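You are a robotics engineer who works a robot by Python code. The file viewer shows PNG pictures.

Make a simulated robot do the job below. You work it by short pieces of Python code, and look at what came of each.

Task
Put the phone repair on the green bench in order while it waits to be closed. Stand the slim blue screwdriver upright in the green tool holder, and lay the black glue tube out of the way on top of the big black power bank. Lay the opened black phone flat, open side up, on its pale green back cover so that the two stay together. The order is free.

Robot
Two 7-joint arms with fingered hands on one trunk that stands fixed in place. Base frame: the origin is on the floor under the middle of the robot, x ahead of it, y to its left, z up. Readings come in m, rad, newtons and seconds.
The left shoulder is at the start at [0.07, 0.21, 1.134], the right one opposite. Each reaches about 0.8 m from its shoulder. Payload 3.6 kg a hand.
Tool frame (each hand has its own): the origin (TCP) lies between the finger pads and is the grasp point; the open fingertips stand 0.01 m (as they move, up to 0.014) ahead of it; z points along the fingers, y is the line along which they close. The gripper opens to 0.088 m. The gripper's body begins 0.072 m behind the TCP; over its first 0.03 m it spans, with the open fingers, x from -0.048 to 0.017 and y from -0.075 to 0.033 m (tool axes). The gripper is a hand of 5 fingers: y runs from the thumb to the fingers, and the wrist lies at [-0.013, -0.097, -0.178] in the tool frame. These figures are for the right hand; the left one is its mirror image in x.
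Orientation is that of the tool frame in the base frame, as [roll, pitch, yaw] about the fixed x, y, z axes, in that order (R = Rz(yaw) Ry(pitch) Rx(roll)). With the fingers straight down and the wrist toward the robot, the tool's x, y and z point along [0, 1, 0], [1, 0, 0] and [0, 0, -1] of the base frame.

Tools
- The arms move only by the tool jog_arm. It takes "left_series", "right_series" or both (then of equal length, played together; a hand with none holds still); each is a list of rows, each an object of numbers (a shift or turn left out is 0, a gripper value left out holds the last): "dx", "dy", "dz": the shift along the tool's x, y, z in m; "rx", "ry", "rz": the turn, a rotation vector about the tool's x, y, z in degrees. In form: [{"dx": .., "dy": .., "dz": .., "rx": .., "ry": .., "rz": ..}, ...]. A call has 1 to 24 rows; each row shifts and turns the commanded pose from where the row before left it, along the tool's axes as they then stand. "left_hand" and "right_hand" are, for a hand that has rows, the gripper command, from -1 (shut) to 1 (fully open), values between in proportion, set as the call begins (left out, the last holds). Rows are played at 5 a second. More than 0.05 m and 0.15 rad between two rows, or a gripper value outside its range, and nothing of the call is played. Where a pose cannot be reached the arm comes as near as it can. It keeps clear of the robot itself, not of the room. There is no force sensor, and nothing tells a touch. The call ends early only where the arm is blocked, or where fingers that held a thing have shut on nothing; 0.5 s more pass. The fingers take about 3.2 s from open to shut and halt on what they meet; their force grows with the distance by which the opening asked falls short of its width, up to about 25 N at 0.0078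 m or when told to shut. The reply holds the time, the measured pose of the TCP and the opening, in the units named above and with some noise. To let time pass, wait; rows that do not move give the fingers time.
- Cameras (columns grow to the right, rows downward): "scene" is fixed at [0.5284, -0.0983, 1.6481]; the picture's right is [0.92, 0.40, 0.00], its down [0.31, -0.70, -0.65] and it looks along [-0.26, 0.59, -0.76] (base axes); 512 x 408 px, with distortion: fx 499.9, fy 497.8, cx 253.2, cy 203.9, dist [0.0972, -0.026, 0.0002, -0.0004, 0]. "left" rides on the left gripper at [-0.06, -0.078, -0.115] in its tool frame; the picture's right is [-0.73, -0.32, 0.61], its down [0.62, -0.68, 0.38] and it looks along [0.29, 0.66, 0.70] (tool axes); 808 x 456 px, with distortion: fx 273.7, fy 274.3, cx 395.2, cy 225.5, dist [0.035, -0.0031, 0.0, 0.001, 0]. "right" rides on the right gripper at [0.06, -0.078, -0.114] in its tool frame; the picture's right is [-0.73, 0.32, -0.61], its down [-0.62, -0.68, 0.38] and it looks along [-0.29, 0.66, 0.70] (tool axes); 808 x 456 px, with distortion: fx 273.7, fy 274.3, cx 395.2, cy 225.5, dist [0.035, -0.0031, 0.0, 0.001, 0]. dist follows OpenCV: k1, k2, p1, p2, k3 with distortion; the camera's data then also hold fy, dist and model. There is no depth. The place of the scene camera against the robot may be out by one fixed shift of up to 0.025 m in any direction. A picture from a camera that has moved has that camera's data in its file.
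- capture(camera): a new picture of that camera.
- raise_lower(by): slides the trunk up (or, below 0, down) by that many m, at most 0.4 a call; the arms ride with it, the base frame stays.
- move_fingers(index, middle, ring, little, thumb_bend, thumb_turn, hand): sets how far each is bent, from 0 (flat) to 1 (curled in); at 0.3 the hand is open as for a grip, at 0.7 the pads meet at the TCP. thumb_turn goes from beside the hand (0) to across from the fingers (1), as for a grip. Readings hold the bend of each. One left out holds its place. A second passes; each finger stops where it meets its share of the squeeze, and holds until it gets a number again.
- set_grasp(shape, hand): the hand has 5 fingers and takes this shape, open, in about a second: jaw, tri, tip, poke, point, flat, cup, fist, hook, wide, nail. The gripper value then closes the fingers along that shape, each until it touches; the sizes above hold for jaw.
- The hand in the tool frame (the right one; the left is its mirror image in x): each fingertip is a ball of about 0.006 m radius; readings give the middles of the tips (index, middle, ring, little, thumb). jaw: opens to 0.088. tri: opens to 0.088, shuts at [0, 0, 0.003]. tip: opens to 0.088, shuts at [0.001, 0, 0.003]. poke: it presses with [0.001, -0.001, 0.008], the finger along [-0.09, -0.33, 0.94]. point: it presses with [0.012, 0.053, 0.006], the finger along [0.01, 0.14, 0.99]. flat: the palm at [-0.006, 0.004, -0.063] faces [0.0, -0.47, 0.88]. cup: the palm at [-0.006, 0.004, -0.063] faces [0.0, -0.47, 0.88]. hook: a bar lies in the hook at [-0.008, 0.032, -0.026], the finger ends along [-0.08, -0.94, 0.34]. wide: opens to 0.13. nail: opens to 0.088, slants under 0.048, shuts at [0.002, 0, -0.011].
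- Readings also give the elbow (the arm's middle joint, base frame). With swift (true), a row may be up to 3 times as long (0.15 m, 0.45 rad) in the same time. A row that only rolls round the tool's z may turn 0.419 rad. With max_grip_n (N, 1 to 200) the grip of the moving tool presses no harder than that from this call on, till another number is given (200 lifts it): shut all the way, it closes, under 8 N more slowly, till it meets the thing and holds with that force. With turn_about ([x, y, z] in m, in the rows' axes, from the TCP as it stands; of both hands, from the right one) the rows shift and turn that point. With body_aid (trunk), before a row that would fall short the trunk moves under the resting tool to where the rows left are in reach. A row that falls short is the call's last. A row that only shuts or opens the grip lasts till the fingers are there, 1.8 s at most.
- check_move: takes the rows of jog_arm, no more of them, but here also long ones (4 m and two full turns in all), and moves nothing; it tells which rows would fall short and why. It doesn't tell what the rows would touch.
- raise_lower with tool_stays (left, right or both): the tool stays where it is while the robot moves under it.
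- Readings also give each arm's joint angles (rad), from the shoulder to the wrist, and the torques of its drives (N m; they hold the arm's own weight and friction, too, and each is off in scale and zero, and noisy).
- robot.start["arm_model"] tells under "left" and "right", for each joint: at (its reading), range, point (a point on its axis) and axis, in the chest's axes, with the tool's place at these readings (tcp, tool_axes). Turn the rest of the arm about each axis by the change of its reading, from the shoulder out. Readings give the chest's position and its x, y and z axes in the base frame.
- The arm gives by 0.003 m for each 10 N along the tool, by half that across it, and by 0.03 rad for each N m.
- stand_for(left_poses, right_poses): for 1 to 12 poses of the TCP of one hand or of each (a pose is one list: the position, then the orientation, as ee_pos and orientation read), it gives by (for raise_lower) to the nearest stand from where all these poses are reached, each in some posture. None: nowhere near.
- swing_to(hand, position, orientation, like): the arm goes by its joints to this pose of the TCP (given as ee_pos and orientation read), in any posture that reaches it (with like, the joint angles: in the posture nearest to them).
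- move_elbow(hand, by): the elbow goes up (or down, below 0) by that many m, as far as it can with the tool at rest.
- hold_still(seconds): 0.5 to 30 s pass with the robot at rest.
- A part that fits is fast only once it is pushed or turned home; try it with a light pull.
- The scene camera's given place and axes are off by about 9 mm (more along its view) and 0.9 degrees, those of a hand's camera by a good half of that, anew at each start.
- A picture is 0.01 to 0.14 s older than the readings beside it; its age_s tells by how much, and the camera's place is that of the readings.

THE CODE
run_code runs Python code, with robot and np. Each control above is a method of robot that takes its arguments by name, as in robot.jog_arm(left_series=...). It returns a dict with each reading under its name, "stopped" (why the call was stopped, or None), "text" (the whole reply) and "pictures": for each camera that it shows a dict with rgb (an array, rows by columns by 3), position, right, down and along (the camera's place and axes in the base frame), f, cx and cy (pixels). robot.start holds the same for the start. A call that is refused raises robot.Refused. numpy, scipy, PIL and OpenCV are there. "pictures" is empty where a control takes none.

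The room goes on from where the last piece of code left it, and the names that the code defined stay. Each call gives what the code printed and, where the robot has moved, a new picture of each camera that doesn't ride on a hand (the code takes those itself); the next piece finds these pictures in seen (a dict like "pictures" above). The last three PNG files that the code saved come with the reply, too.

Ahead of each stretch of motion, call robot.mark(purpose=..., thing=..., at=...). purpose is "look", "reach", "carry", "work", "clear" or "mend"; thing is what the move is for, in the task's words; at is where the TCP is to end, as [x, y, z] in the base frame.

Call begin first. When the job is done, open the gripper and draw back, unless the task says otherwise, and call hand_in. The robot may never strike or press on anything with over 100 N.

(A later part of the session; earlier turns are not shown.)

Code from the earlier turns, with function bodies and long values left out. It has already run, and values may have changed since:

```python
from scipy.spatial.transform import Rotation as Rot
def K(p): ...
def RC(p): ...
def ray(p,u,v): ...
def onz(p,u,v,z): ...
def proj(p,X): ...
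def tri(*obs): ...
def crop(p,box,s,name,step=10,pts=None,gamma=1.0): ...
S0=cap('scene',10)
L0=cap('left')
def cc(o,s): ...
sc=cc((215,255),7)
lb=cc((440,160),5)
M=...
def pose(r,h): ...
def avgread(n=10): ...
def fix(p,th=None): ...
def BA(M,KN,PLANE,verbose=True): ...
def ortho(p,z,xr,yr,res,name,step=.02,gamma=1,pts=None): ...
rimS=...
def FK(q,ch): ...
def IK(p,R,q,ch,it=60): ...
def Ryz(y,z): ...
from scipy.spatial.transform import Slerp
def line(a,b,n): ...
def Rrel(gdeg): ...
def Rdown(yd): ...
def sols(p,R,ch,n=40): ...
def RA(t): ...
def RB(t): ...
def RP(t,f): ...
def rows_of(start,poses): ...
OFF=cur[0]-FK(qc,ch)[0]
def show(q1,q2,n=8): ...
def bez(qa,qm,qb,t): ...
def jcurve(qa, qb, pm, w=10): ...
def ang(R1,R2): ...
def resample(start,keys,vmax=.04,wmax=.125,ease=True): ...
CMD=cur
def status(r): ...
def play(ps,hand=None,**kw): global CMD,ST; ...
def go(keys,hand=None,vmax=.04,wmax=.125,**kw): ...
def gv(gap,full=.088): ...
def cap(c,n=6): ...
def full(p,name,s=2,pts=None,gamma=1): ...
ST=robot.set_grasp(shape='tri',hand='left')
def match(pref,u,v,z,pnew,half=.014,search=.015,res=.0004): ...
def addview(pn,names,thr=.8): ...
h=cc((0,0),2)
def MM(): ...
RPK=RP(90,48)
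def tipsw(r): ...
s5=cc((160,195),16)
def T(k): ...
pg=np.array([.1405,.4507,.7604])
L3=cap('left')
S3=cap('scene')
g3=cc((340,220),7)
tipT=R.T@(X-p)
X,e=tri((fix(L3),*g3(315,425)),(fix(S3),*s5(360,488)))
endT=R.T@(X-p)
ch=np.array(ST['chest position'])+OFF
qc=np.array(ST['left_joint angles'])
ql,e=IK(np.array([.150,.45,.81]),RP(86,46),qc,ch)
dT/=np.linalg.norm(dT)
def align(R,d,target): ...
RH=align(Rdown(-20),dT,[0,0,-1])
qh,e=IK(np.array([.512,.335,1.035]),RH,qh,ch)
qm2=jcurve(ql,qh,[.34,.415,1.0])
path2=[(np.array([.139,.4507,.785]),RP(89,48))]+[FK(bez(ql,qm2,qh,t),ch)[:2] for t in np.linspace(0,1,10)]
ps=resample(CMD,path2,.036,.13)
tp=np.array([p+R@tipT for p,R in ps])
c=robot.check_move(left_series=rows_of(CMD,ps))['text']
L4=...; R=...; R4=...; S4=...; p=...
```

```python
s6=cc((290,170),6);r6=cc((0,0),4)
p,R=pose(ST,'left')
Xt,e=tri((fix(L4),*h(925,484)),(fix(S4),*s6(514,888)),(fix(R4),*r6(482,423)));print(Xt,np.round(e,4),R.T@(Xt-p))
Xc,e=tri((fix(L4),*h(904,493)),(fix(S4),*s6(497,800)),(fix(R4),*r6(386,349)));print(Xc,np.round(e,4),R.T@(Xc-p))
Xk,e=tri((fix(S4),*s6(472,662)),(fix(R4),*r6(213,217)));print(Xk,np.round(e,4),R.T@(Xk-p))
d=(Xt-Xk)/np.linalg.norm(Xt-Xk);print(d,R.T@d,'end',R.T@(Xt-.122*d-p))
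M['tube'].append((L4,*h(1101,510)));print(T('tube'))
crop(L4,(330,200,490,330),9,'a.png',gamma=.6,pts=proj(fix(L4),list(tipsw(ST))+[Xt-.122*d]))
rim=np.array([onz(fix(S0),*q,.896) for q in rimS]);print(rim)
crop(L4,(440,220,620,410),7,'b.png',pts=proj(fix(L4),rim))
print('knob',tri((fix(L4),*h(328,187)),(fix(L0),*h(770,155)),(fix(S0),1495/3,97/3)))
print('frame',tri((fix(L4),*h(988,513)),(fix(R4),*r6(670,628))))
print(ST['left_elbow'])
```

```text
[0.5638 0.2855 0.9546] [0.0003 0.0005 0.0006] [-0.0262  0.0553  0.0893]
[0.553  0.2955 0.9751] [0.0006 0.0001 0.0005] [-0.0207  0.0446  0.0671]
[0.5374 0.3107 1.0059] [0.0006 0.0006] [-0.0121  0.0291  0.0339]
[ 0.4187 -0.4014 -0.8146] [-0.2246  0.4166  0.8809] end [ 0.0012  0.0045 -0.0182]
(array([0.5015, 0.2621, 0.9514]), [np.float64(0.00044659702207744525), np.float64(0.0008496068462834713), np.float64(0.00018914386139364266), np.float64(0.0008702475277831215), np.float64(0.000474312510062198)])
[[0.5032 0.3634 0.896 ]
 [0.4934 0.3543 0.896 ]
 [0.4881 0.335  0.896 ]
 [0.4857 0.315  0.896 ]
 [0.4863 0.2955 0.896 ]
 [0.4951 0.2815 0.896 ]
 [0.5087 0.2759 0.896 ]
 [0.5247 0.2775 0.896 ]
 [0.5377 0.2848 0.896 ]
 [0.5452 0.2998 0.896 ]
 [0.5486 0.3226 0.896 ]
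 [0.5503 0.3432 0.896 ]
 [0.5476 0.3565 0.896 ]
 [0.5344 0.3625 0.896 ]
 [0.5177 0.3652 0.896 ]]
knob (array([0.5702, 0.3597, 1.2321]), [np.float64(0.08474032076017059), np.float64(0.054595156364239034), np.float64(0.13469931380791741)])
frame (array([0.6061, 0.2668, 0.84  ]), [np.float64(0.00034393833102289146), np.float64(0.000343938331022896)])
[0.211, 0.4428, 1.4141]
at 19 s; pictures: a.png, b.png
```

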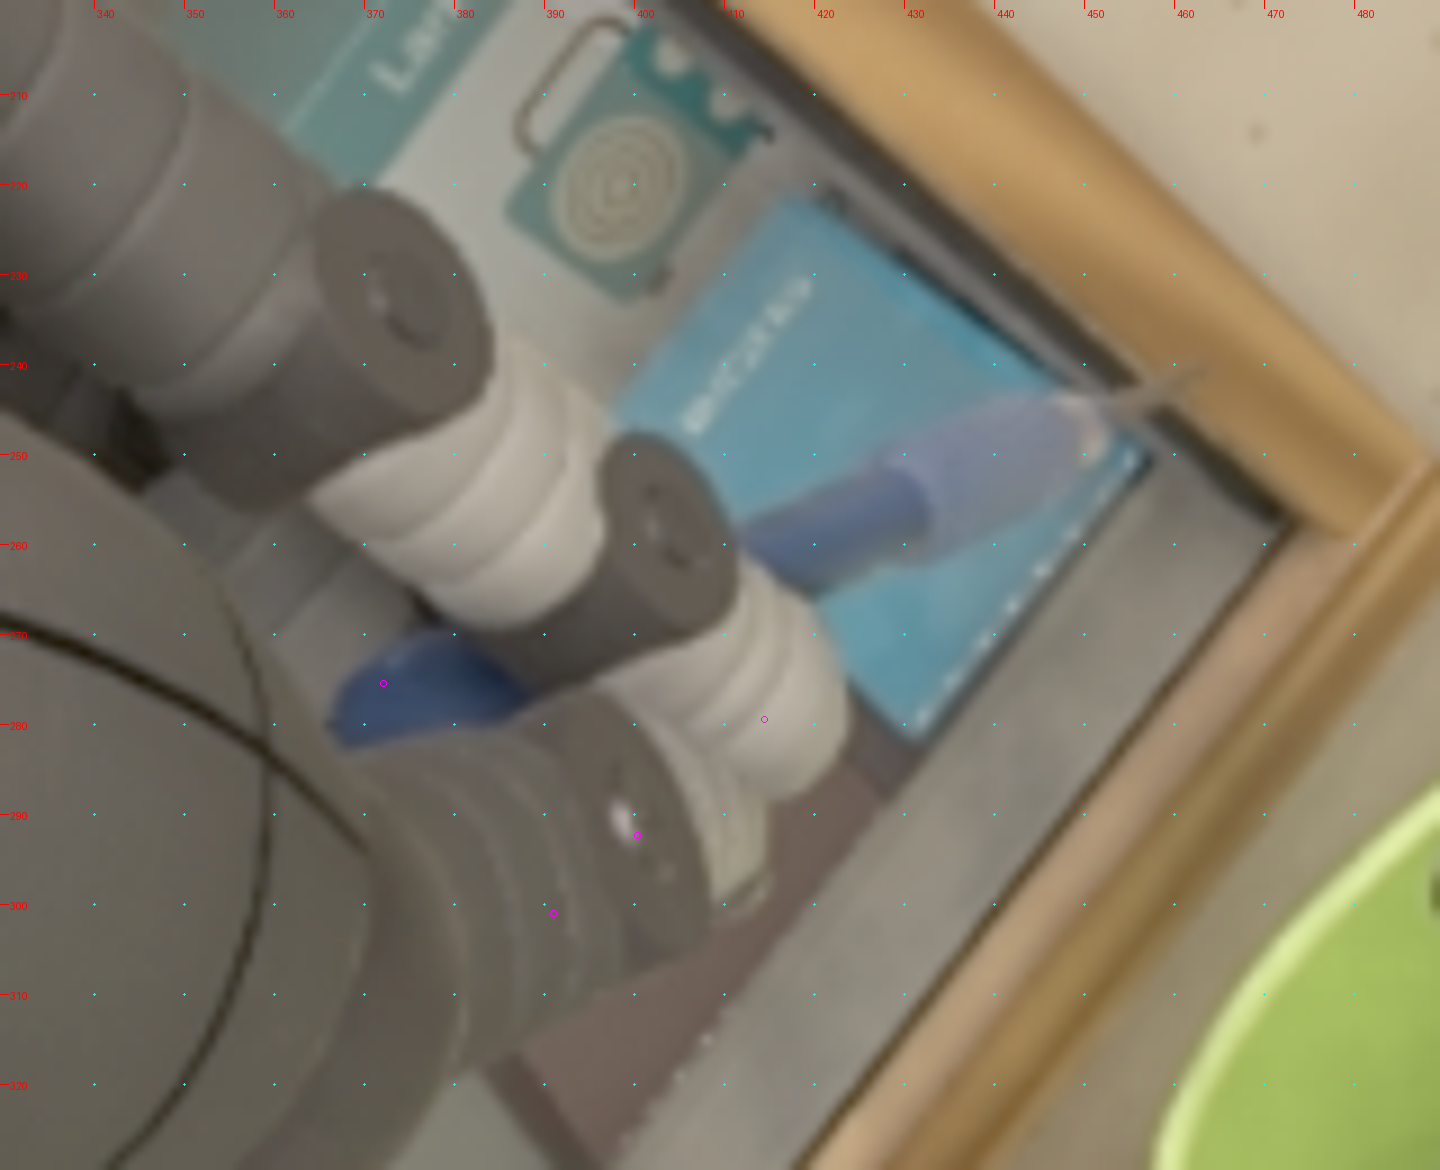

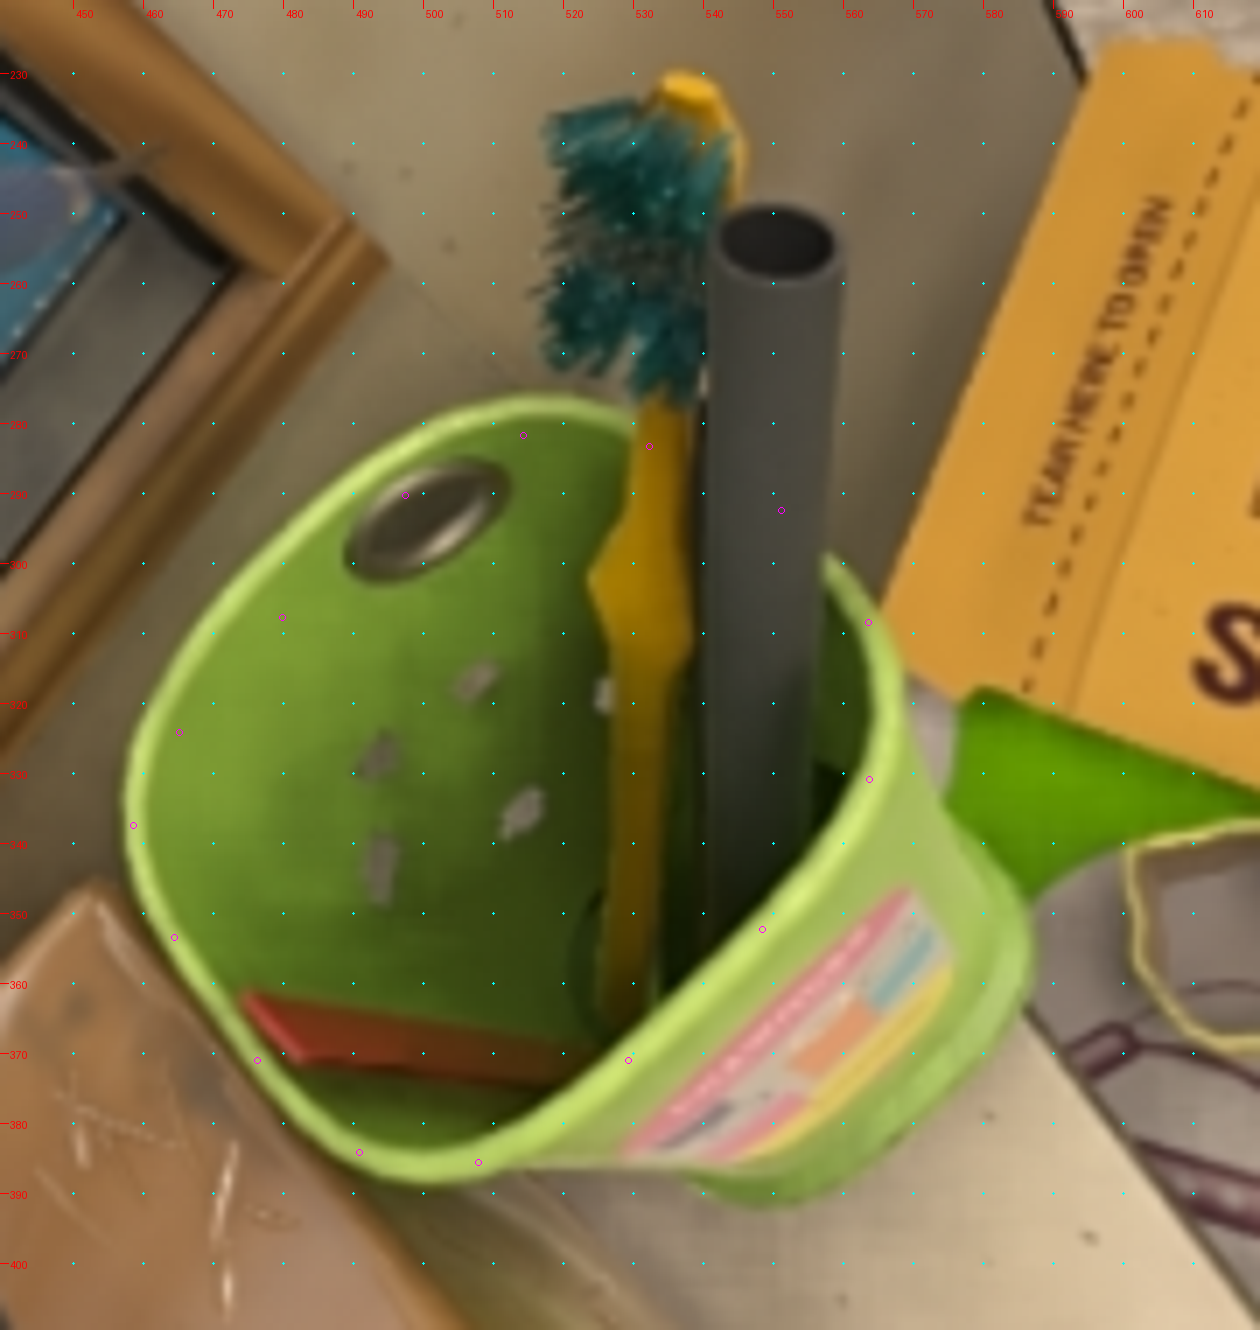

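```python
def line3(obs,zs):
    N=[];D=[]
    for p,a,b in obs:
        p=fix(p);o,d1=ray(p,*a);_,d2=ray(p,*b);n=np.cross(d1,d2);n/=np.linalg.norm(n);N.append(n);D.append(n@o)
    N=np.array(N);D=np.array(D);out=[]
    for z in zs:
        xy=np.linalg.lstsq(N[:,:2],D-N[:,2]*z,rcond=None)[0];out.append([*xy,z])
    return np.array(out)
l7=cc((440,220),7);zs=[.95,.896,.84,.785]
TUBE=line3([(L4,l7(777,242),l7(758,880)),(R4,r6(324,602),r6(245,668)),(L0,lb(560,142),lb(488,368))],zs);print('tube',TUBE)
BRU=line3([(L4,l7(663,420),l7(628,1000)),(L0,lb(497,212),lb(432,395)),(R4,r6(440,598),r6(340,648))],zs);print('brush',BRU)
RUL=line3([(L4,l7(275,1027),l7(560,1062)),(S0,sc(975,225),sc(917,430)),(R4,r6(15,422),r6(160,650))],zs);print('ruler',RUL)
print('knob',tri((fix(L4),*h(328,187)),(fix(L0),*h(770,155))))
print('base',[onz(fix(L4),*l7(*q),.781) for q in [(770,1208),(850,1170),(1000,1030),(1035,950)]],[onz(fix(R4),*r6(*q),.781) for q in [(112,725),(200,805),(290,833),(380,810),(423,770)]])
crop(S0,(315,275,380,360),14,'a.png',gamma=.5)
```

```text
tube [[0.5006 0.2628 0.95  ]
 [0.5034 0.2873 0.896 ]
 [0.5062 0.3127 0.84  ]
 [0.509  0.3377 0.785 ]]
brush [[0.5177 0.2531 0.95  ]
 [0.522  0.2803 0.896 ]
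 [0.5263 0.3086 0.84  ]
 [0.5307 0.3363 0.785 ]]
ruler [[0.5191 0.3679 0.95  ]
 [0.5192 0.3612 0.896 ]
 [0.5192 0.3542 0.84  ]
 [0.5193 0.3474 0.785 ]]
knob (array([0.6178, 0.3283, 1.1596]), [np.float64(0.0007781113747675039), np.float64(0.0007781113747676295)])
base [array([0.4997, 0.3499, 0.781 ]), array([0.4951, 0.3379, 0.781 ]), array([0.4914, 0.3086, 0.781 ]), array([0.4937, 0.2963, 0.781 ])] [array([0.4976, 0.3469, 0.781 ]), array([0.4901, 0.3147, 0.781 ]), array([0.4961, 0.2946, 0.781 ]), array([0.5165, 0.287 , 0.781 ]), array([0.5353, 0.2913, 0.781 ])]
at 19 s; pictures: a.png
```

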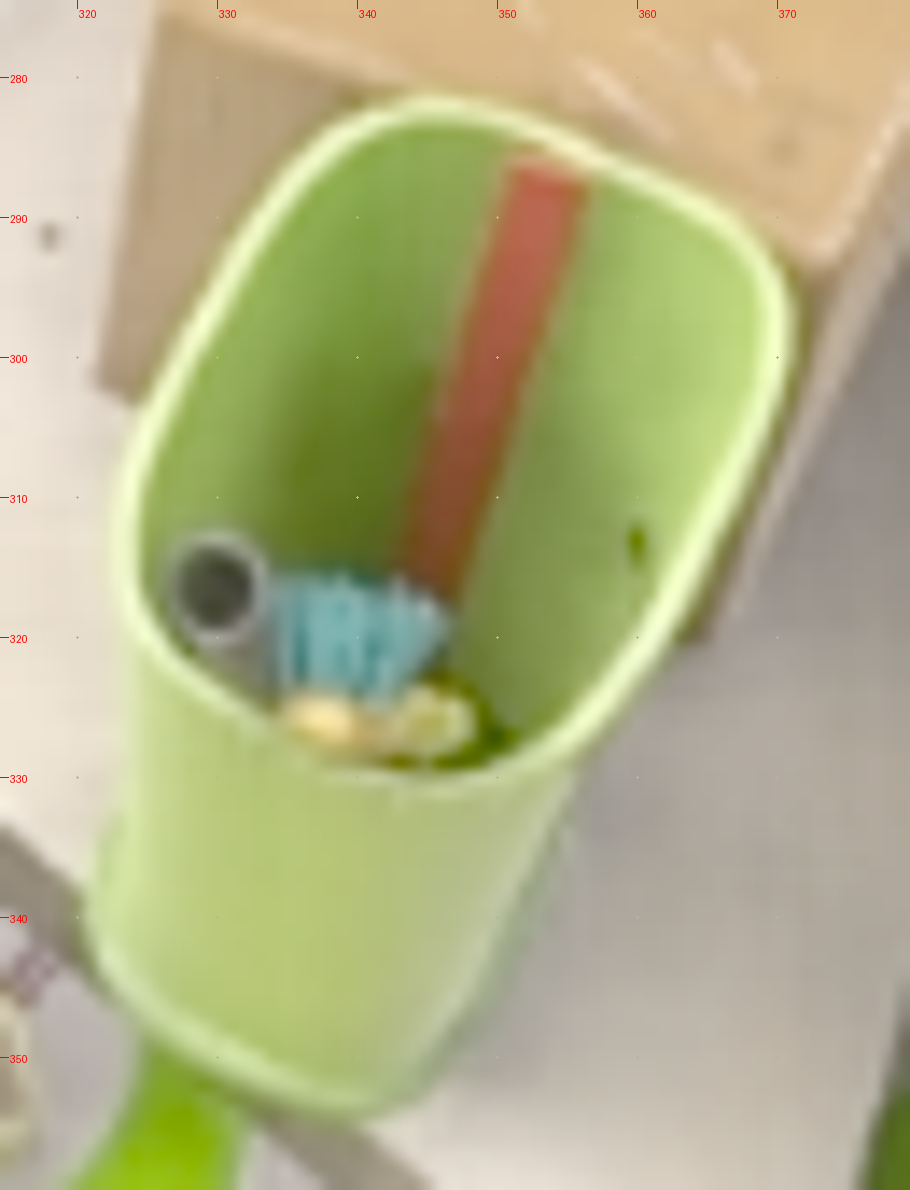

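```python
tipT=np.array([-.0262,.0553,.0893]);dT=np.array([-.2246,.4166,.8809])
dW=np.array([0,-.045,-1]);dW/=np.linalg.norm(dW)
RH2=align(CMD[1],dT,dW)
tipF=np.array([.521,.333,.796]);pF=tipF-RH2@tipT
print('final TCP',pF,'tips',pF+np.array(ST['left_fingertips'])@RH2.T,'cam',pF+RH2@[-.06,-.078,-.115],'knuckle',pF+RH2@[.0,.04,-.06],pF+RH2@[.04,.035,-.04])
pM=tipF-dW*.112-RH2@tipT
tip0=CMD[0]+CMD[1]@tipT;tipM=pM+RH2@tipT
sl=Slerp([0,1],Rot.from_matrix([CMD[1],RH2]));ps=[]
for t in [.08,.24,.42,.6,.78,.93,1]:
    R=sl(t).as_matrix();tp=tip0+(tipM-tip0)*np.array([t,t,t**1.3]);ps.append((tp-R@tipT,R))
print(np.array([p for p,R in ps]))
c=robot.check_move(left_series=rows_of(CMD,ps+[(pF,RH2)]))['text'];print(c)
if c.startswith('every row'):
    robot.mark(purpose='carry',thing='slim blue screwdriver',at=[float(v) for v in pF])
    play(ps)
    L5=cap('left');S5=cap('scene');R5=cap('right');ST5=ST
    p,R=pose(ST,'left')
    crop(L5,(330,160,570,360),6,'a.png',pts=proj(fix(L5),[p+R@tipT,tipF]),gamma=.7);crop(S5,(290,170,450,370),6,'b.png',pts=proj(fix(S5),[p+R@tipT]));crop(R5,(0,0,240,240),4,'c.png',20,pts=proj(fix(R5),[p+R@tipT]))
```

```text
final TCP [0.5111 0.3446 0.9032] tips [[0.5083 0.3377 0.8971]
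 [0.513  0.3529 0.9031]
 [0.5328 0.3481 0.9583]
 [0.5375 0.3545 0.963 ]
 [0.5102 0.3455 0.9029]] cam [0.4549 0.2774 1.0266] knuckle [0.564  0.3132 0.9408] [0.5696 0.3571 0.9323]
[[0.5114 0.3366 1.0366]
 [0.5107 0.3396 1.0371]
 [0.5102 0.3425 1.0352]
 [0.5102 0.3451 1.0311]
 [0.5105 0.3473 1.025 ]
 [0.5109 0.3489 1.0185]
 [0.5111 0.3496 1.0151]]
left hand would fall short: row 8 (row 8: joint 1, 2 at its end (1 is at the shoulder); short by 0.007 m and 0.0 rad; another posture of the arm reaches the last pose; with body_aid the robot looks for a place from which the rows are in reach)
left fingertips at the last pose, as now bent (base frame): [[0.506, 0.337, 0.899], [0.511, 0.352, 0.905], [0.531, 0.347, 0.96], [0.535, 0.354, 0.966], [0.508, 0.344, 0.905]]
at 19 s; pictures: scene
```

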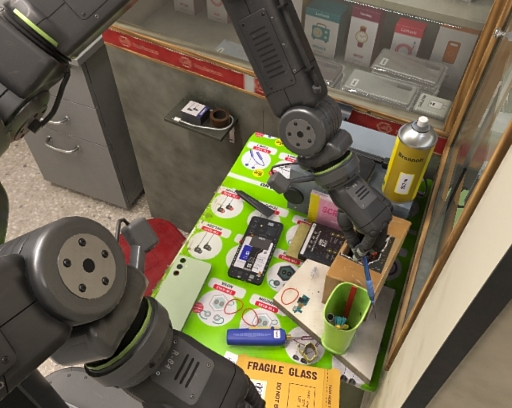

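```python
def plan(psi,lx,tipF):
    dW=np.array([lx,-.04,-1]);dW/=np.linalg.norm(dW)
    R2=Rot.from_rotvec(-dW*np.radians(psi)).as_matrix()@align(CMD[1],dT,dW)
    pF=tipF-R2@tipT;tipM=tipF-dW*.112
    sl=Slerp([0,1],Rot.from_matrix([CMD[1],R2]));ps=[]
    n=int(np.ceil(ang(CMD[1],R2)/.12))+1;w=np.ones(n);w[0]=w[-1]=.5
    for t in np.clip(np.cumsum(w)/w.sum(),0,1):
        R=sl(t).as_matrix();tp=tip0+(tipM-tip0)*np.array([t,t,t**1.3]);ps.append((tp-R@tipT,R))
    return ps,pF,R2,dW
for psi in (15,0,-15,-30,-45):
    ps,pF,R2,dW=plan(psi,.03,tipF)
    print(psi,pF,robot.check_move(left_series=rows_of(CMD,ps+[(pF,R2),(pF-[0,0,.01],R2),(pF-[0,0,.03],R2)]))['text'].split('\n')[0][:130],len(ps))
```

```text
15 [0.5064 0.3412 0.903 ] left hand would fall short: row 4, 5, 6, 7, 8, 9, 10 (row 4: joint 2, 5 at its end (1 is at the shoulder); short by 0.004 m and 0. 7
0 [0.5078 0.344  0.9029] left hand would fall short: row 8, 9 (row 8: joint 1, 2 at its end (1 is at the shoulder); short by 0.012 m and 0.0 rad; another p 6
-15 [0.5099 0.3463 0.9029] left hand would fall short: row 9, 10 (row 9: joint 1, 2 at its end (1 is at the shoulder); short by 0.009 m and 0.0 rad; another  7
-30 [0.5125 0.3481 0.9029] left hand would fall short: row 10, 11 (row 10: joint 1, 2 at its end (1 is at the shoulder); short by 0.007 m and 0.0 rad; anothe 8
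-45 [0.5155 0.3491 0.9029] left hand would fall short: row 12, 13 (row 12: joint 1, 2 at its end (1 is at the shoulder); short by 0.008 m and 0.0 rad; anothe 10
at 19 s; pictures: scene
```

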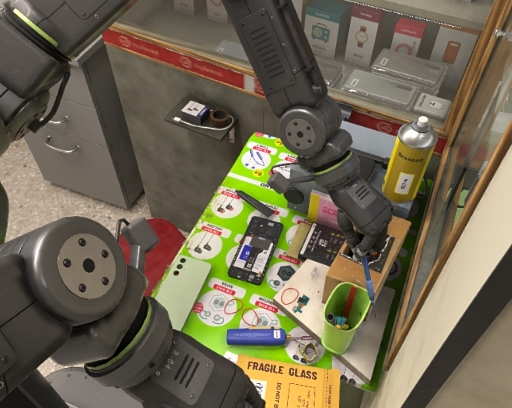

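```python
ps,pF,RH2,dW=plan(-25,.03,tipF)
robot.mark(purpose='carry',thing='slim blue screwdriver',at=[float(v) for v in pF])
play(ps)
L5=cap('left');S5=cap('scene');R5=cap('right');ST5=ST
p,R=pose(ST,'left')
crop(L5,(330,160,570,360),6,'a.png',pts=proj(fix(L5),[p+R@tipT,tipF]),gamma=.7);crop(S5,(290,170,450,370),6,'b.png',pts=proj(fix(S5),[p+R@tipT]));crop(R5,(0,0,240,240),4,'c.png',20,pts=proj(fix(R5),[p+R@tipT]))
```

```text
t 21.2 stopped None pos [0.508  0.3501 1.0164] err [-0.0002 -0.0019  0.0017] rot 0.0071 gap 0.0 
 q [-0.792, 2.487, 0.129, 1.782, 2.056, -0.393, -0.363] tq [13.41, 5.77, 4.98, -3.27, 0.1, 0.26, -0.09] 
 tips [[-0.0088, 0.001, 0.0032], [0.0062, -0.0004, 0.0023], [0.022, -0.0045, -0.0549], [0.0305, -0.0043, -0.0585], [-0.0015, -0.001, 0.0011]] [0.7, 0.72, 1.0, 1.0, 0.72, 1.0] chest [0.0043, 0.0009, 1.2726]
at 21 s; pictures: scene, a.png, b.png, c.png
```

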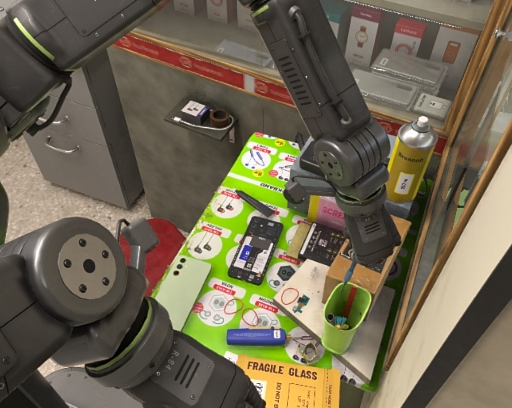

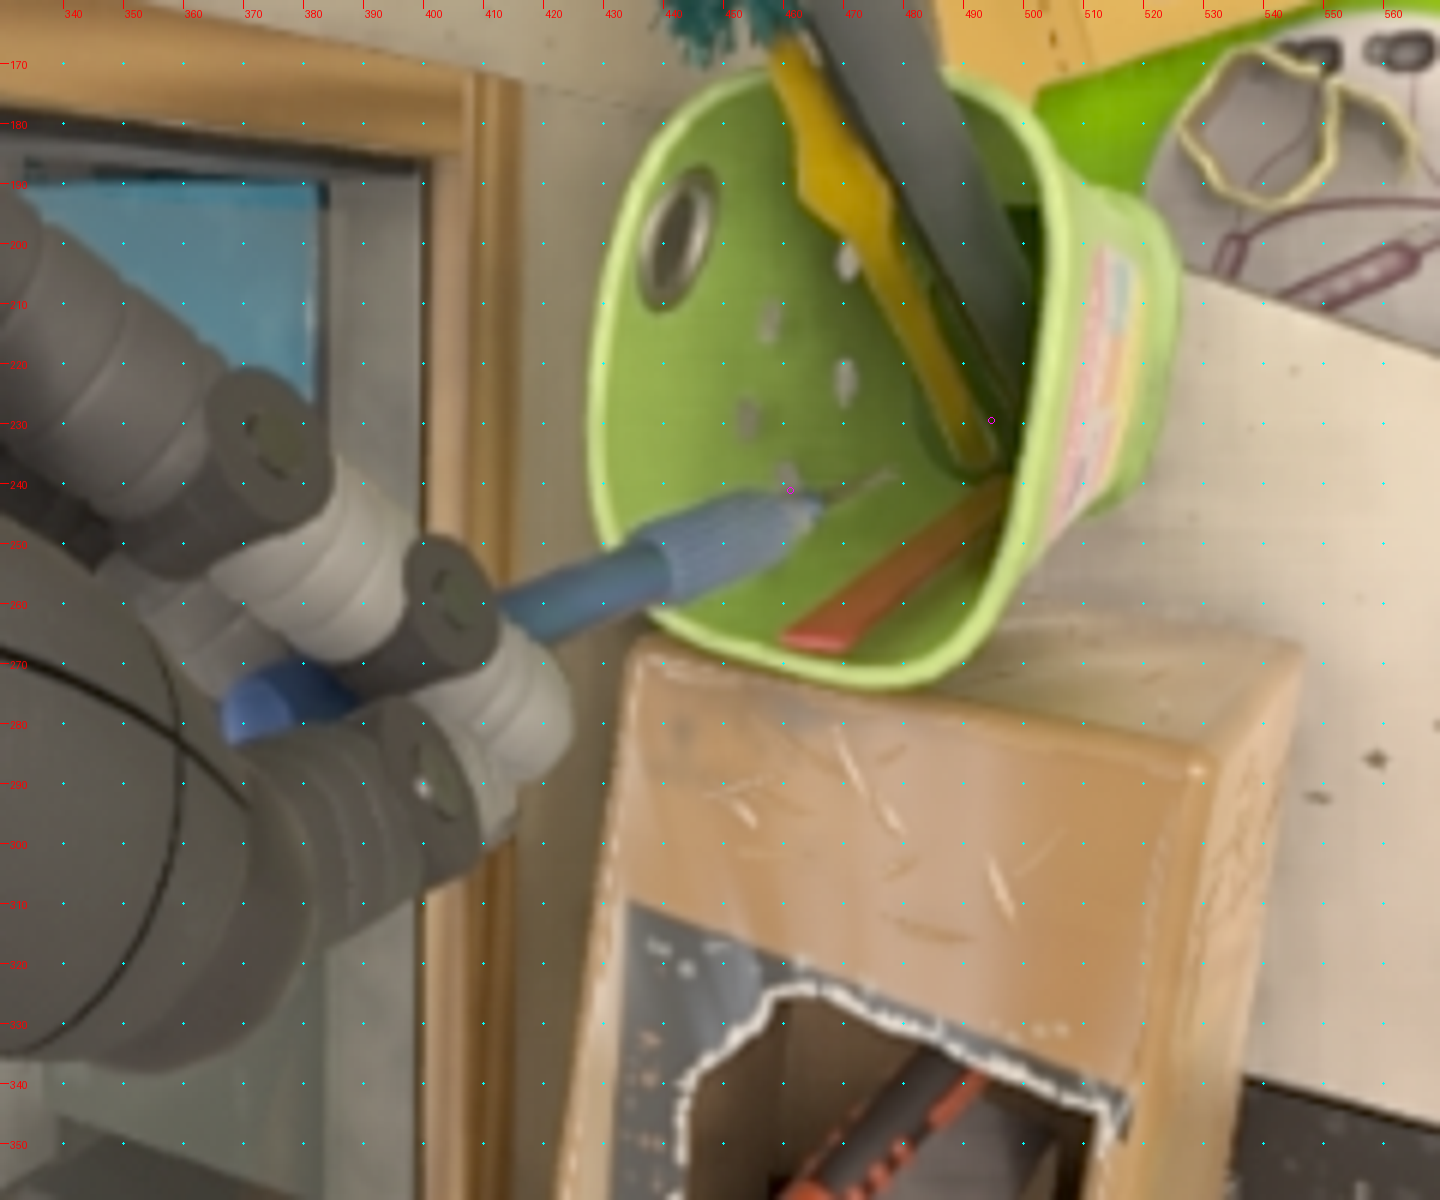

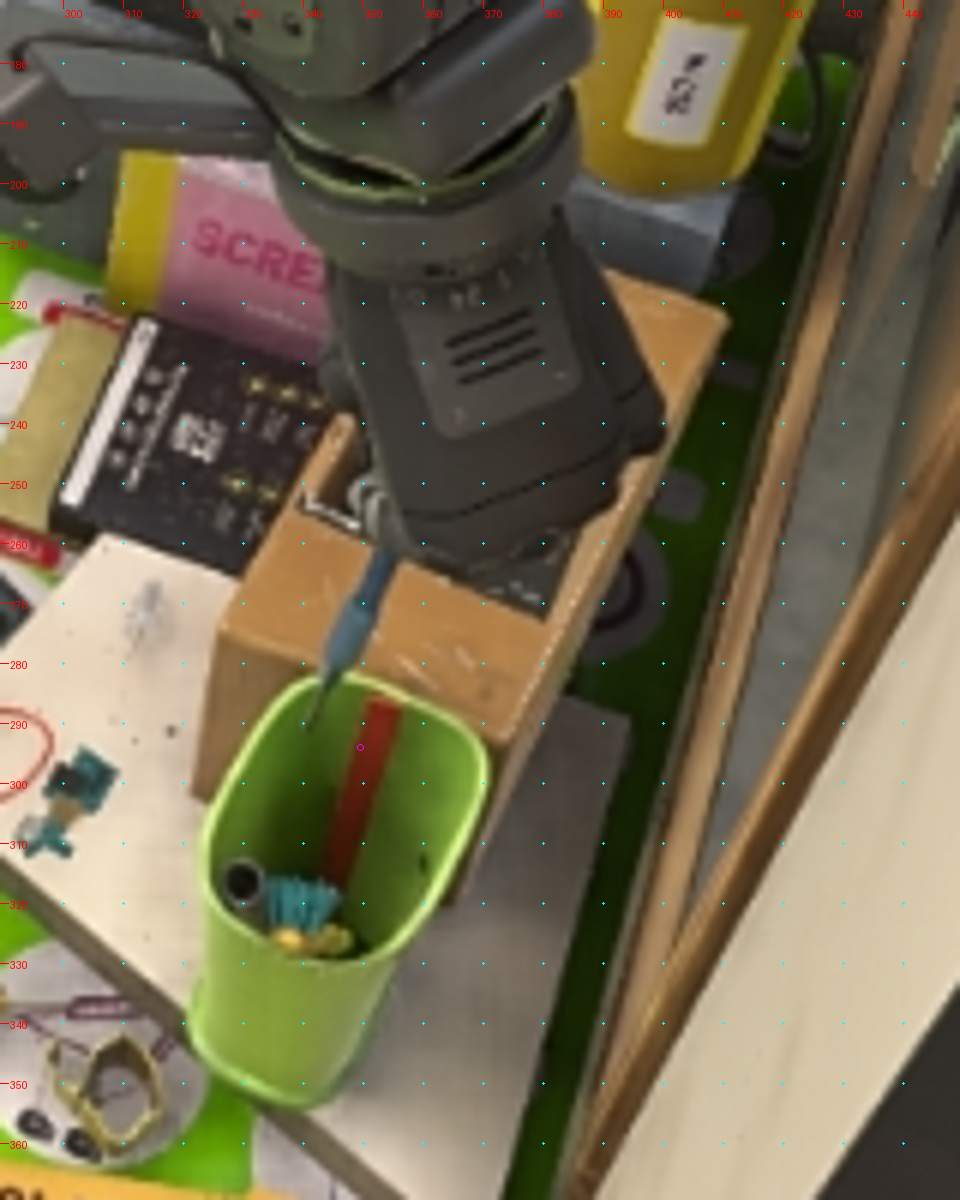

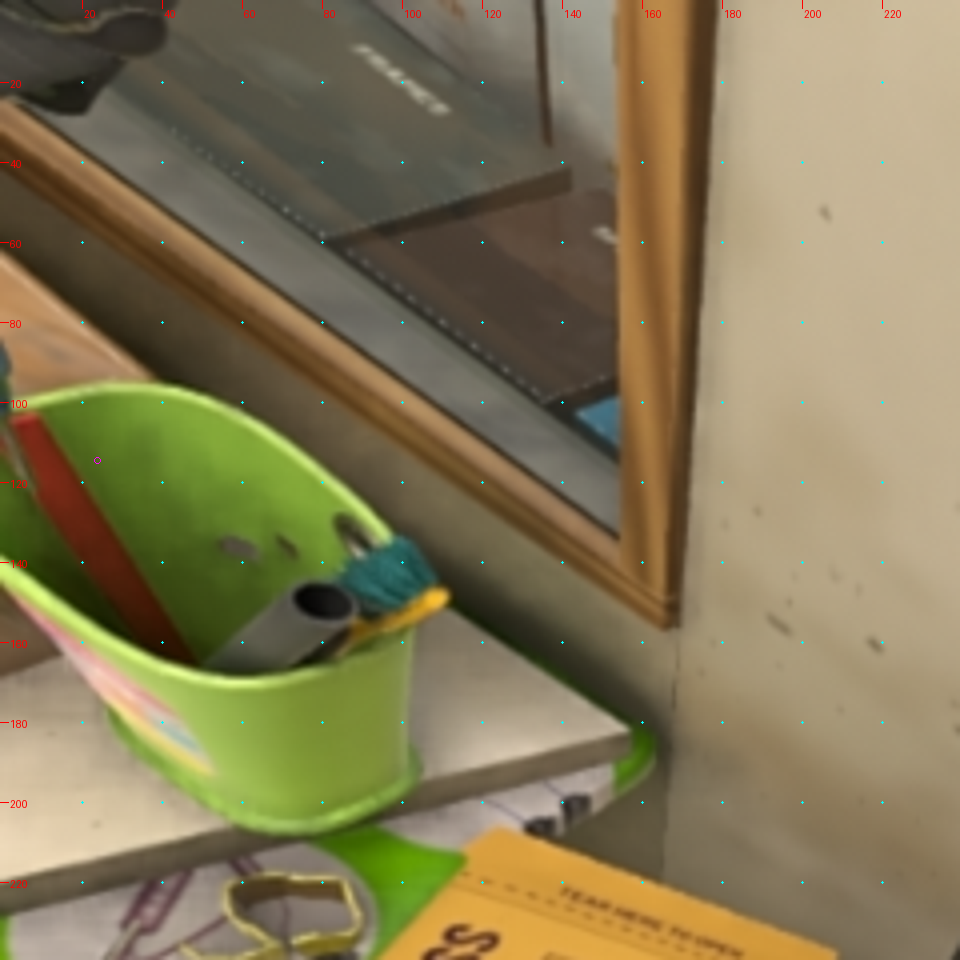

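```python
l8=cc((330,160),6)
Xt,e=tri((fix(L5),*l8(893,472)),(fix(S5),*s6(308,733)),(fix(R5),*r6(36,494)));print(Xt,np.round(e,4))
tipT=R.T@(Xt-p);print(tipT)
Xk,e=tri((fix(L5),*l8(660,565)),(fix(S5),*s6(365,602)));print(Xk,np.round(e,4));dT=R.T@(Xt-Xk);dT/=np.linalg.norm(dT);print(dT,R@dT)
BRU=line3([(L4,l7(663,420),l7(628,1000)),(L0,lb(497,212),lb(432,395)),(R4,r6(440,598),r6(340,648)),(L5,l8(785,50),l8(975,450))],[.81,.8,.79,.785,.78]);print(BRU,proj(fix(L5),BRU),l8(981,462))
dW=np.array([-.02,-.03,-1]);dW/=np.linalg.norm(dW)
RH3=align(CMD[1],dT,dW);tipF=np.array([.5195,.334,.795]);pF=tipF-RH3@tipT;print(pF,np.degrees(ang(RH3,CMD[1])))
print('tips',pF+np.array(ST['left_fingertips'])@RH3.T)
ks=[(pF+[0,0,.09],RH3),(pF+[0,0,.045],RH3),(pF,RH3),(pF-[0,0,.01],RH3),(pF-[0,0,.03],RH3)]
print(robot.check_move(left_series=rows_of(CMD,ks))['text'])
```

```text
[0.502  0.3325 0.9109] [0.0004 0.001  0.0006]
[-0.0389  0.0468  0.0881]
[0.5068 0.3379 0.9733] [0.0013 0.0013]
[-0.3297  0.3762  0.8659] [-0.077  -0.0861 -0.9933]
[[0.528  0.3238 0.81  ]
 [0.5288 0.3289 0.8   ]
 [0.5295 0.3339 0.79  ]
 [0.5299 0.3364 0.785 ]
 [0.5303 0.339  0.78  ]] [[485.2133 222.2152]
 [487.0864 226.0917]
 [488.8628 229.7651]
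 [489.7171 231.5306]
 [490.55   233.2511]] (493.0, 236.5)
[0.5194 0.3456 0.9014] 4.5333960084510565
tips [[0.5137 0.3409 0.8957]
 [0.5234 0.3509 0.9014]
 [0.535  0.3364 0.9579]
 [0.5414 0.34   0.9635]
 [0.5176 0.3458 0.9004]]
left hand would fall short: row 4, 5 (row 4: joint 1, 2 at its end (1 is at the shoulder); short by 0.012 m and 0.0 rad; another posture of the arm reaches the last pose; with body_aid the robot looks for a place from which the rows are in reach)
left fingertips at the last pose, as now bent (base frame): [[0.512, 0.341, 0.868], [0.522, 0.35, 0.873], [0.533, 0.335, 0.93], [0.539, 0.34, 0.936], [0.516, 0.346, 0.873]]
at 21 s; pictures: scene
```

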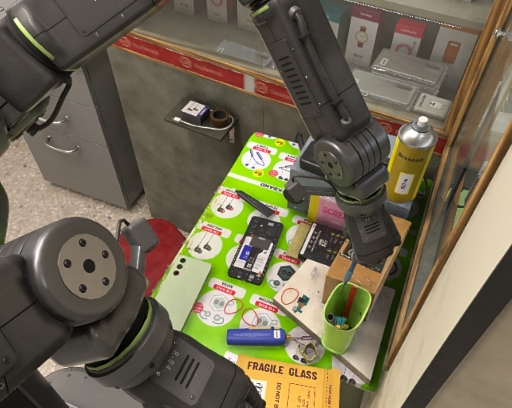

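```python
def ontoolx(pic,r,u,v,x):
    p,R=pose(r,'left');o,d=ray(fix(pic),u,v);o=R.T@(o-p);d=R.T@d;return o+d*(x-o[0])/d[0]
pip=ontoolx(L5,ST,*l8(265,440),-.018);dip=ontoolx(L5,ST,*l8(450,600),-.016);mcp=ontoolx(L5,ST,303,195,-.018);print(pip,dip,mcp)
HM={'iMCP':([-.009,mcp[1],mcp[2]],.013),'iPIP':([-.010,pip[1],pip[2]],.008),'iDIP':([-.009,dip[1],dip[2]],.007),'mPIP':([.007,pip[1]+.003,pip[2]],.008),'mDIP':([.007,dip[1],dip[2]],.007),'mtip':([.007,0,.003],.007),'rPIP':([.023,.005,-.02],.009),'lPIP':([.038,0,-.028],.009),'thIP':([0,-.016,-.012],.009)}
rim3=rim.copy();rim3[:,2]=[.896]*7+[.9,.902,.907,.912,.909,.9,.898,.897];rim3=np.array([onz(fix(S0),*q,z) for q,z in zip(rimS,rim3[:,2])])
rimd=np.concatenate([np.linspace(a,b,8) for a,b in zip(rim3,np.roll(rim3,-1,0))])
br=np.linspace([.5177,.262,.958],[.520,.277,.925],10)
for dz in (0,.005):
  for k,(c,r_) in HM.items():
    X=pF+[0,0,dz]+RH3@np.array(c);print(dz,k,X,'rim',round(np.linalg.norm(rimd-X,axis=1).min()-r_-.002,4),'brush',round(np.linalg.norm(br-X,axis=1).min()-r_-.008,4))
```

```text
[-0.018   0.0078 -0.035 ] [-0.016   0.0031 -0.0125] [-0.018   0.0071 -0.0711]
0 iMCP [0.5219 0.302  0.9587] rim 0.0398 brush 0.0158
0 iPIP [0.5197 0.318  0.9264] rim 0.0223 brush 0.025
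0 iDIP [0.5158 0.3321 0.9087] rim 0.0213 brush 0.0426
0 mPIP [0.5339 0.327  0.9303] rim 0.0151 brush 0.0361
0 mDIP [0.5272 0.3423 0.9134] rim 0.0143 brush 0.0517
0 mtip [0.5242 0.3515 0.9009] rim 0.003 brush 0.0634
0 rPIP [0.5404 0.3478 0.924 ] rim 0.0099 brush 0.0566
0 lPIP [0.548  0.3566 0.9373] rim 0.0238 brush 0.0683
0 thIP [0.5089 0.3497 0.918 ] rim 0.0148 brush 0.0569
0.005 iMCP [0.5219 0.302  0.9637] rim 0.0441 brush 0.0179
0.005 iPIP [0.5197 0.318  0.9314] rim 0.0248 brush 0.0255
0.005 iDIP [0.5158 0.3321 0.9137] rim 0.0237 brush 0.0414
0.005 mPIP [0.5339 0.327  0.9353] rim 0.0192 brush 0.0369
0.005 mDIP [0.5272 0.3423 0.9184] rim 0.0162 brush 0.051
0.005 mtip [0.5242 0.3515 0.9059] rim 0.0053 brush 0.062
0.005 rPIP [0.5404 0.3478 0.929 ] rim 0.0142 brush 0.0567
0.005 lPIP [0.548  0.3566 0.9423] rim 0.0283 brush 0.0691
0.005 thIP [0.5089 0.3497 0.923 ] rim 0.0191 brush 0.0566
at 21 s; pictures: none, as the robot has not moved
```

```python
pF=np.array([.5205,.342,.902])
Rm=Slerp([0,1],Rot.from_matrix([CMD[1],RH3]))(.55).as_matrix()
ps=[(np.array([.515,.3465,1.005]),Rm),(pF+[0,0,.08],RH3),(pF+[0,0,.052],RH3),(pF+[0,0,.028],RH3),(pF+[0,0,.011],RH3),(pF,RH3)]
c=robot.check_move(left_series=rows_of(CMD,ps))['text'];print(c)
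play(ps)
L6=cap('left');S6=cap('scene');R6=cap('right');ST6=ST
p,R=pose(ST,'left');print(p+R@tipT)
crop(L6,(300,100,600,380),4,'a.png',20,pts=proj(fix(L6),[p+R@tipT]),gamma=.7);crop(S6,(290,170,450,370),6,'b.png');crop(R6,(0,0,240,240),4,'c.png',20)
```

```text
left hand would fall short: row 6 (row 6: joint 1, 2 at its end (1 is at the shoulder); short by 0.003 m and 0.0 rad; another posture of the arm reaches the last pose; with body_aid the robot looks for a place from which the rows are in reach)
left fingertips at the last pose, as now bent (base frame): [[0.513, 0.337, 0.899], [0.523, 0.347, 0.903], [0.534, 0.332, 0.96], [0.54, 0.336, 0.967], [0.517, 0.342, 0.903]]
t 23.0 stopped None pos [0.5188 0.3409 0.9074] err [-0.0017 -0.0011  0.0054] rot 0.0043 gap 0.0 
 q [-1.157, 2.55, 0.22, 1.665, 1.257, -0.253, 0.421] tq [15.93, 3.05, 4.07, -2.17, 0.0, 0.07, -0.1] 
 tips [[-0.0088, 0.001, 0.0032], [0.0076, -0.002, 0.0027], [0.0209, -0.0044, -0.0544], [0.0312, -0.0048, -0.0578], [-0.0009, 0.0008, 0.0005]] [0.71, 0.72, 1.0, 1.0, 0.7, 1.0] chest [0.0041, 0.0013, 1.2729]
[0.5192 0.3292 0.801 ]
at 23 s; pictures: scene, a.png, b.png, c.png
```

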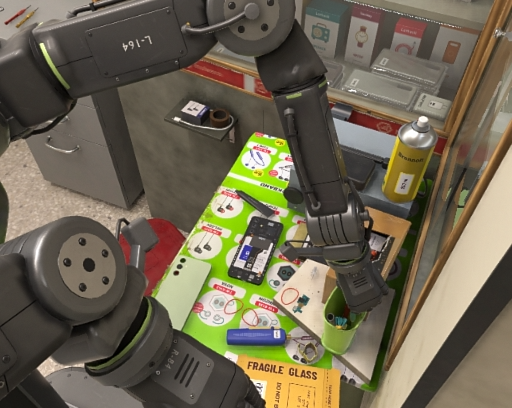

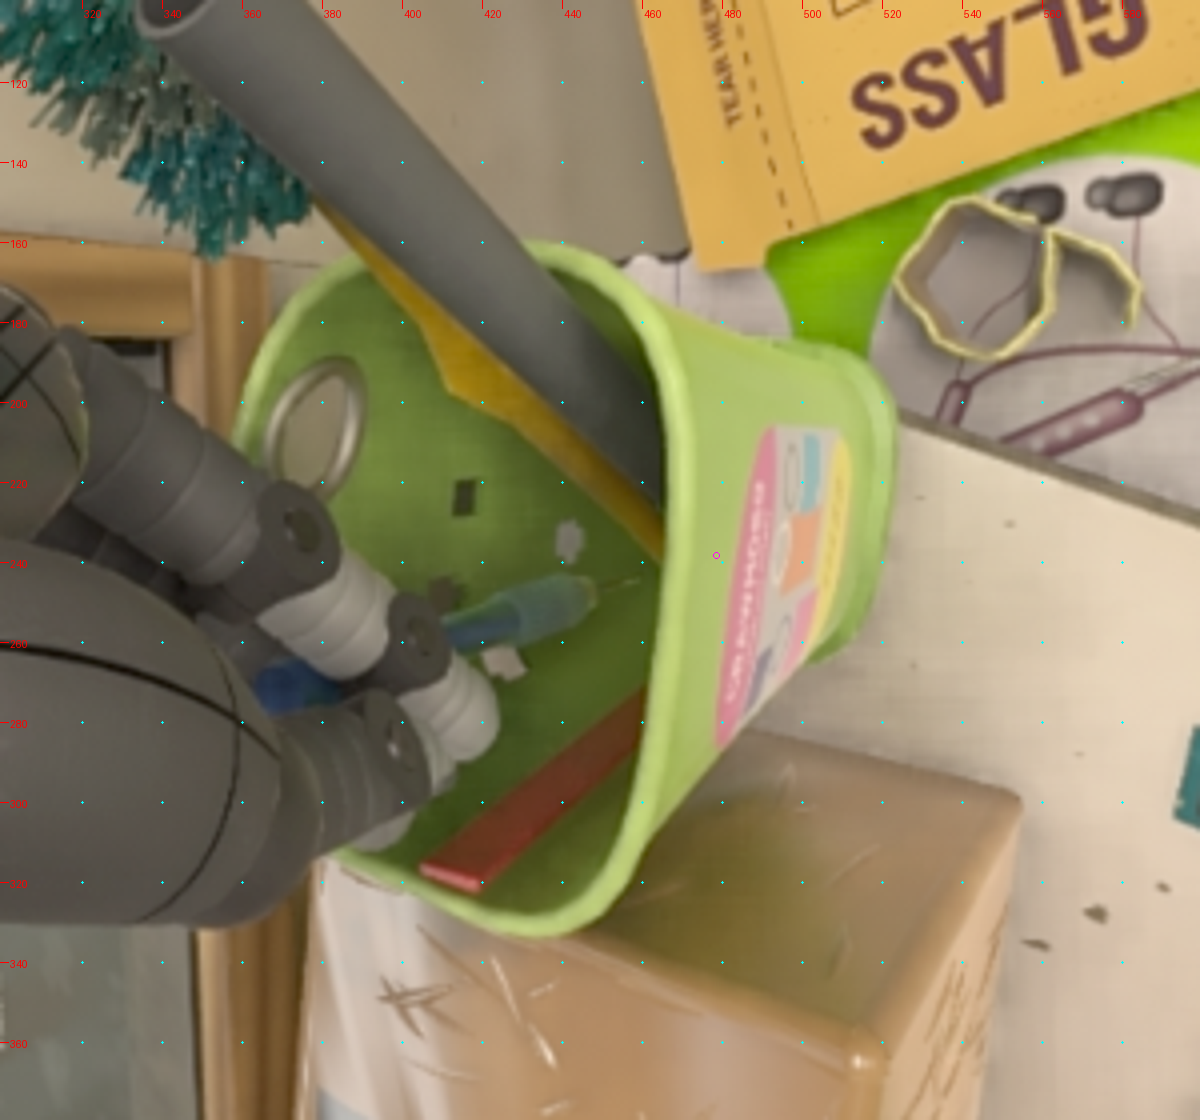

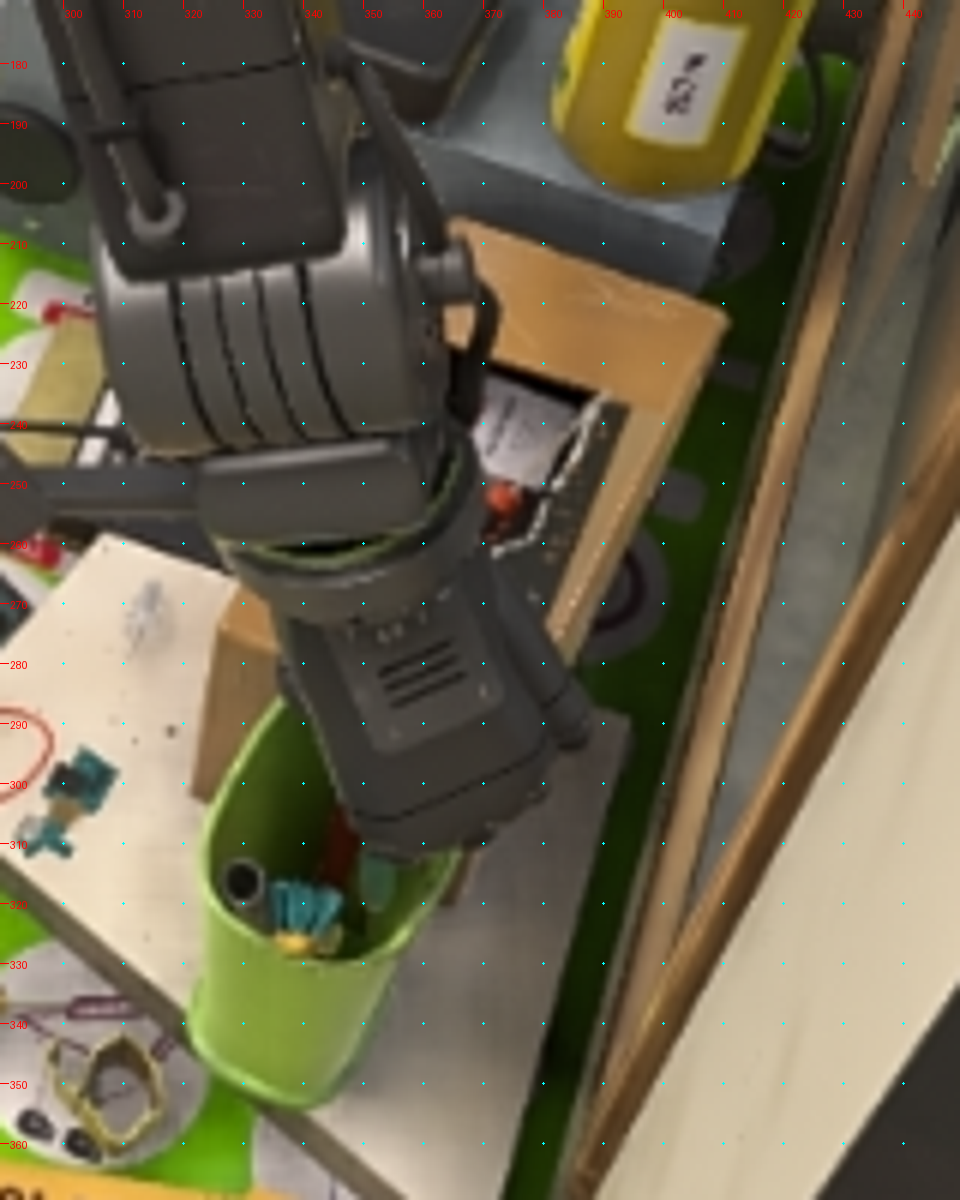

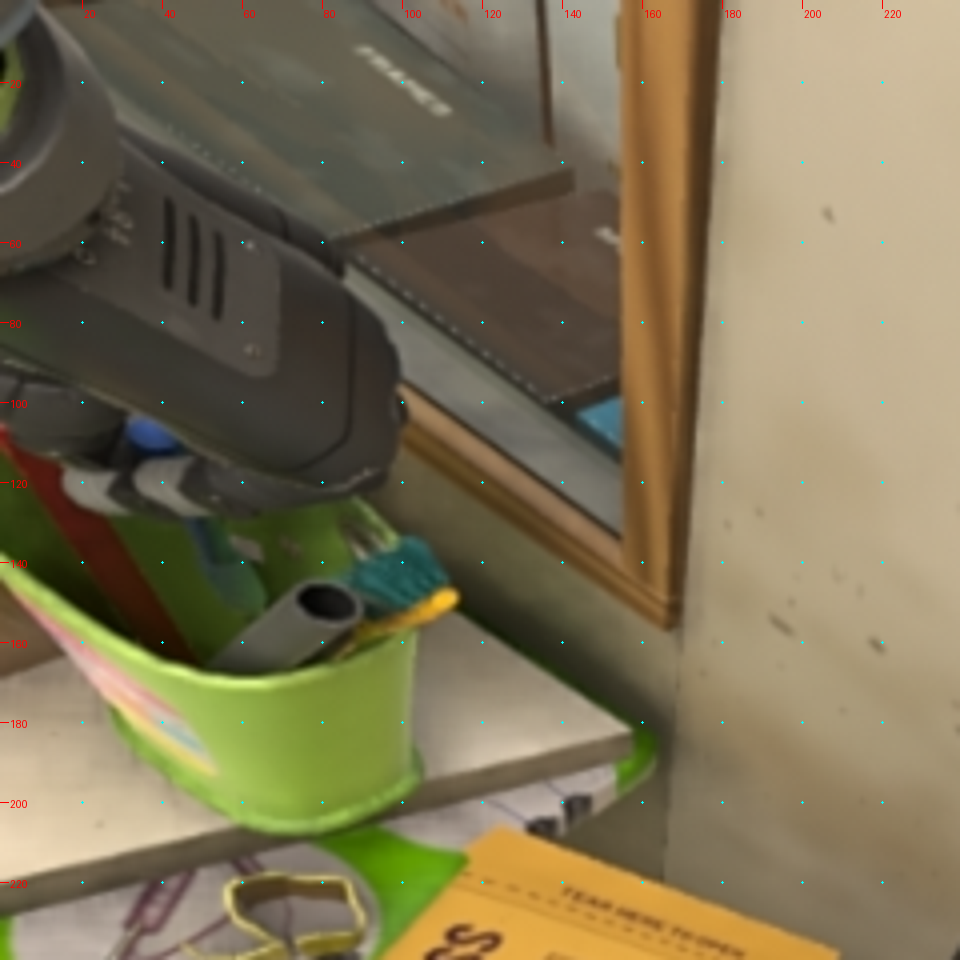

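```python
robot.mark(purpose='clear',thing='slim blue screwdriver',at=[0.50,0.35,0.97])
play([CMD]*3,hand=gv(.024))
L7=cap('left');S7=cap('scene');R7=cap('right');ST7=ST
crop(L7,(300,100,600,380),4,'a.png',20,gamma=.7);crop(S7,(290,170,450,370),6,'b.png');crop(R7,(0,0,240,240),4,'c.png',20)
```

```text
t 25.7 stopped None pos [0.5159 0.3427 0.907 ] err [-0.0046  0.0007  0.005 ] rot 0.004 gap 0.0237 
 q [-1.155, 2.545, 0.223, 1.67, 1.246, -0.258, 0.426] tq [15.6, 3.73, 3.75, -2.27, 0.0, 0.14, -0.06] 
 tips [[-0.0069, 0.0164, 0.0027], [0.0082, 0.0172, 0.0036], [0.0211, -0.0064, -0.0464], [0.0314, -0.0071, -0.0523], [-0.0009, -0.019, 0.003]] [0.6, 0.6, 0.95, 0.96, 0.59, 1.0] chest [0.0042, 0.0011, 1.2729]
at 26 s; pictures: scene, a.png, b.png, c.png
```

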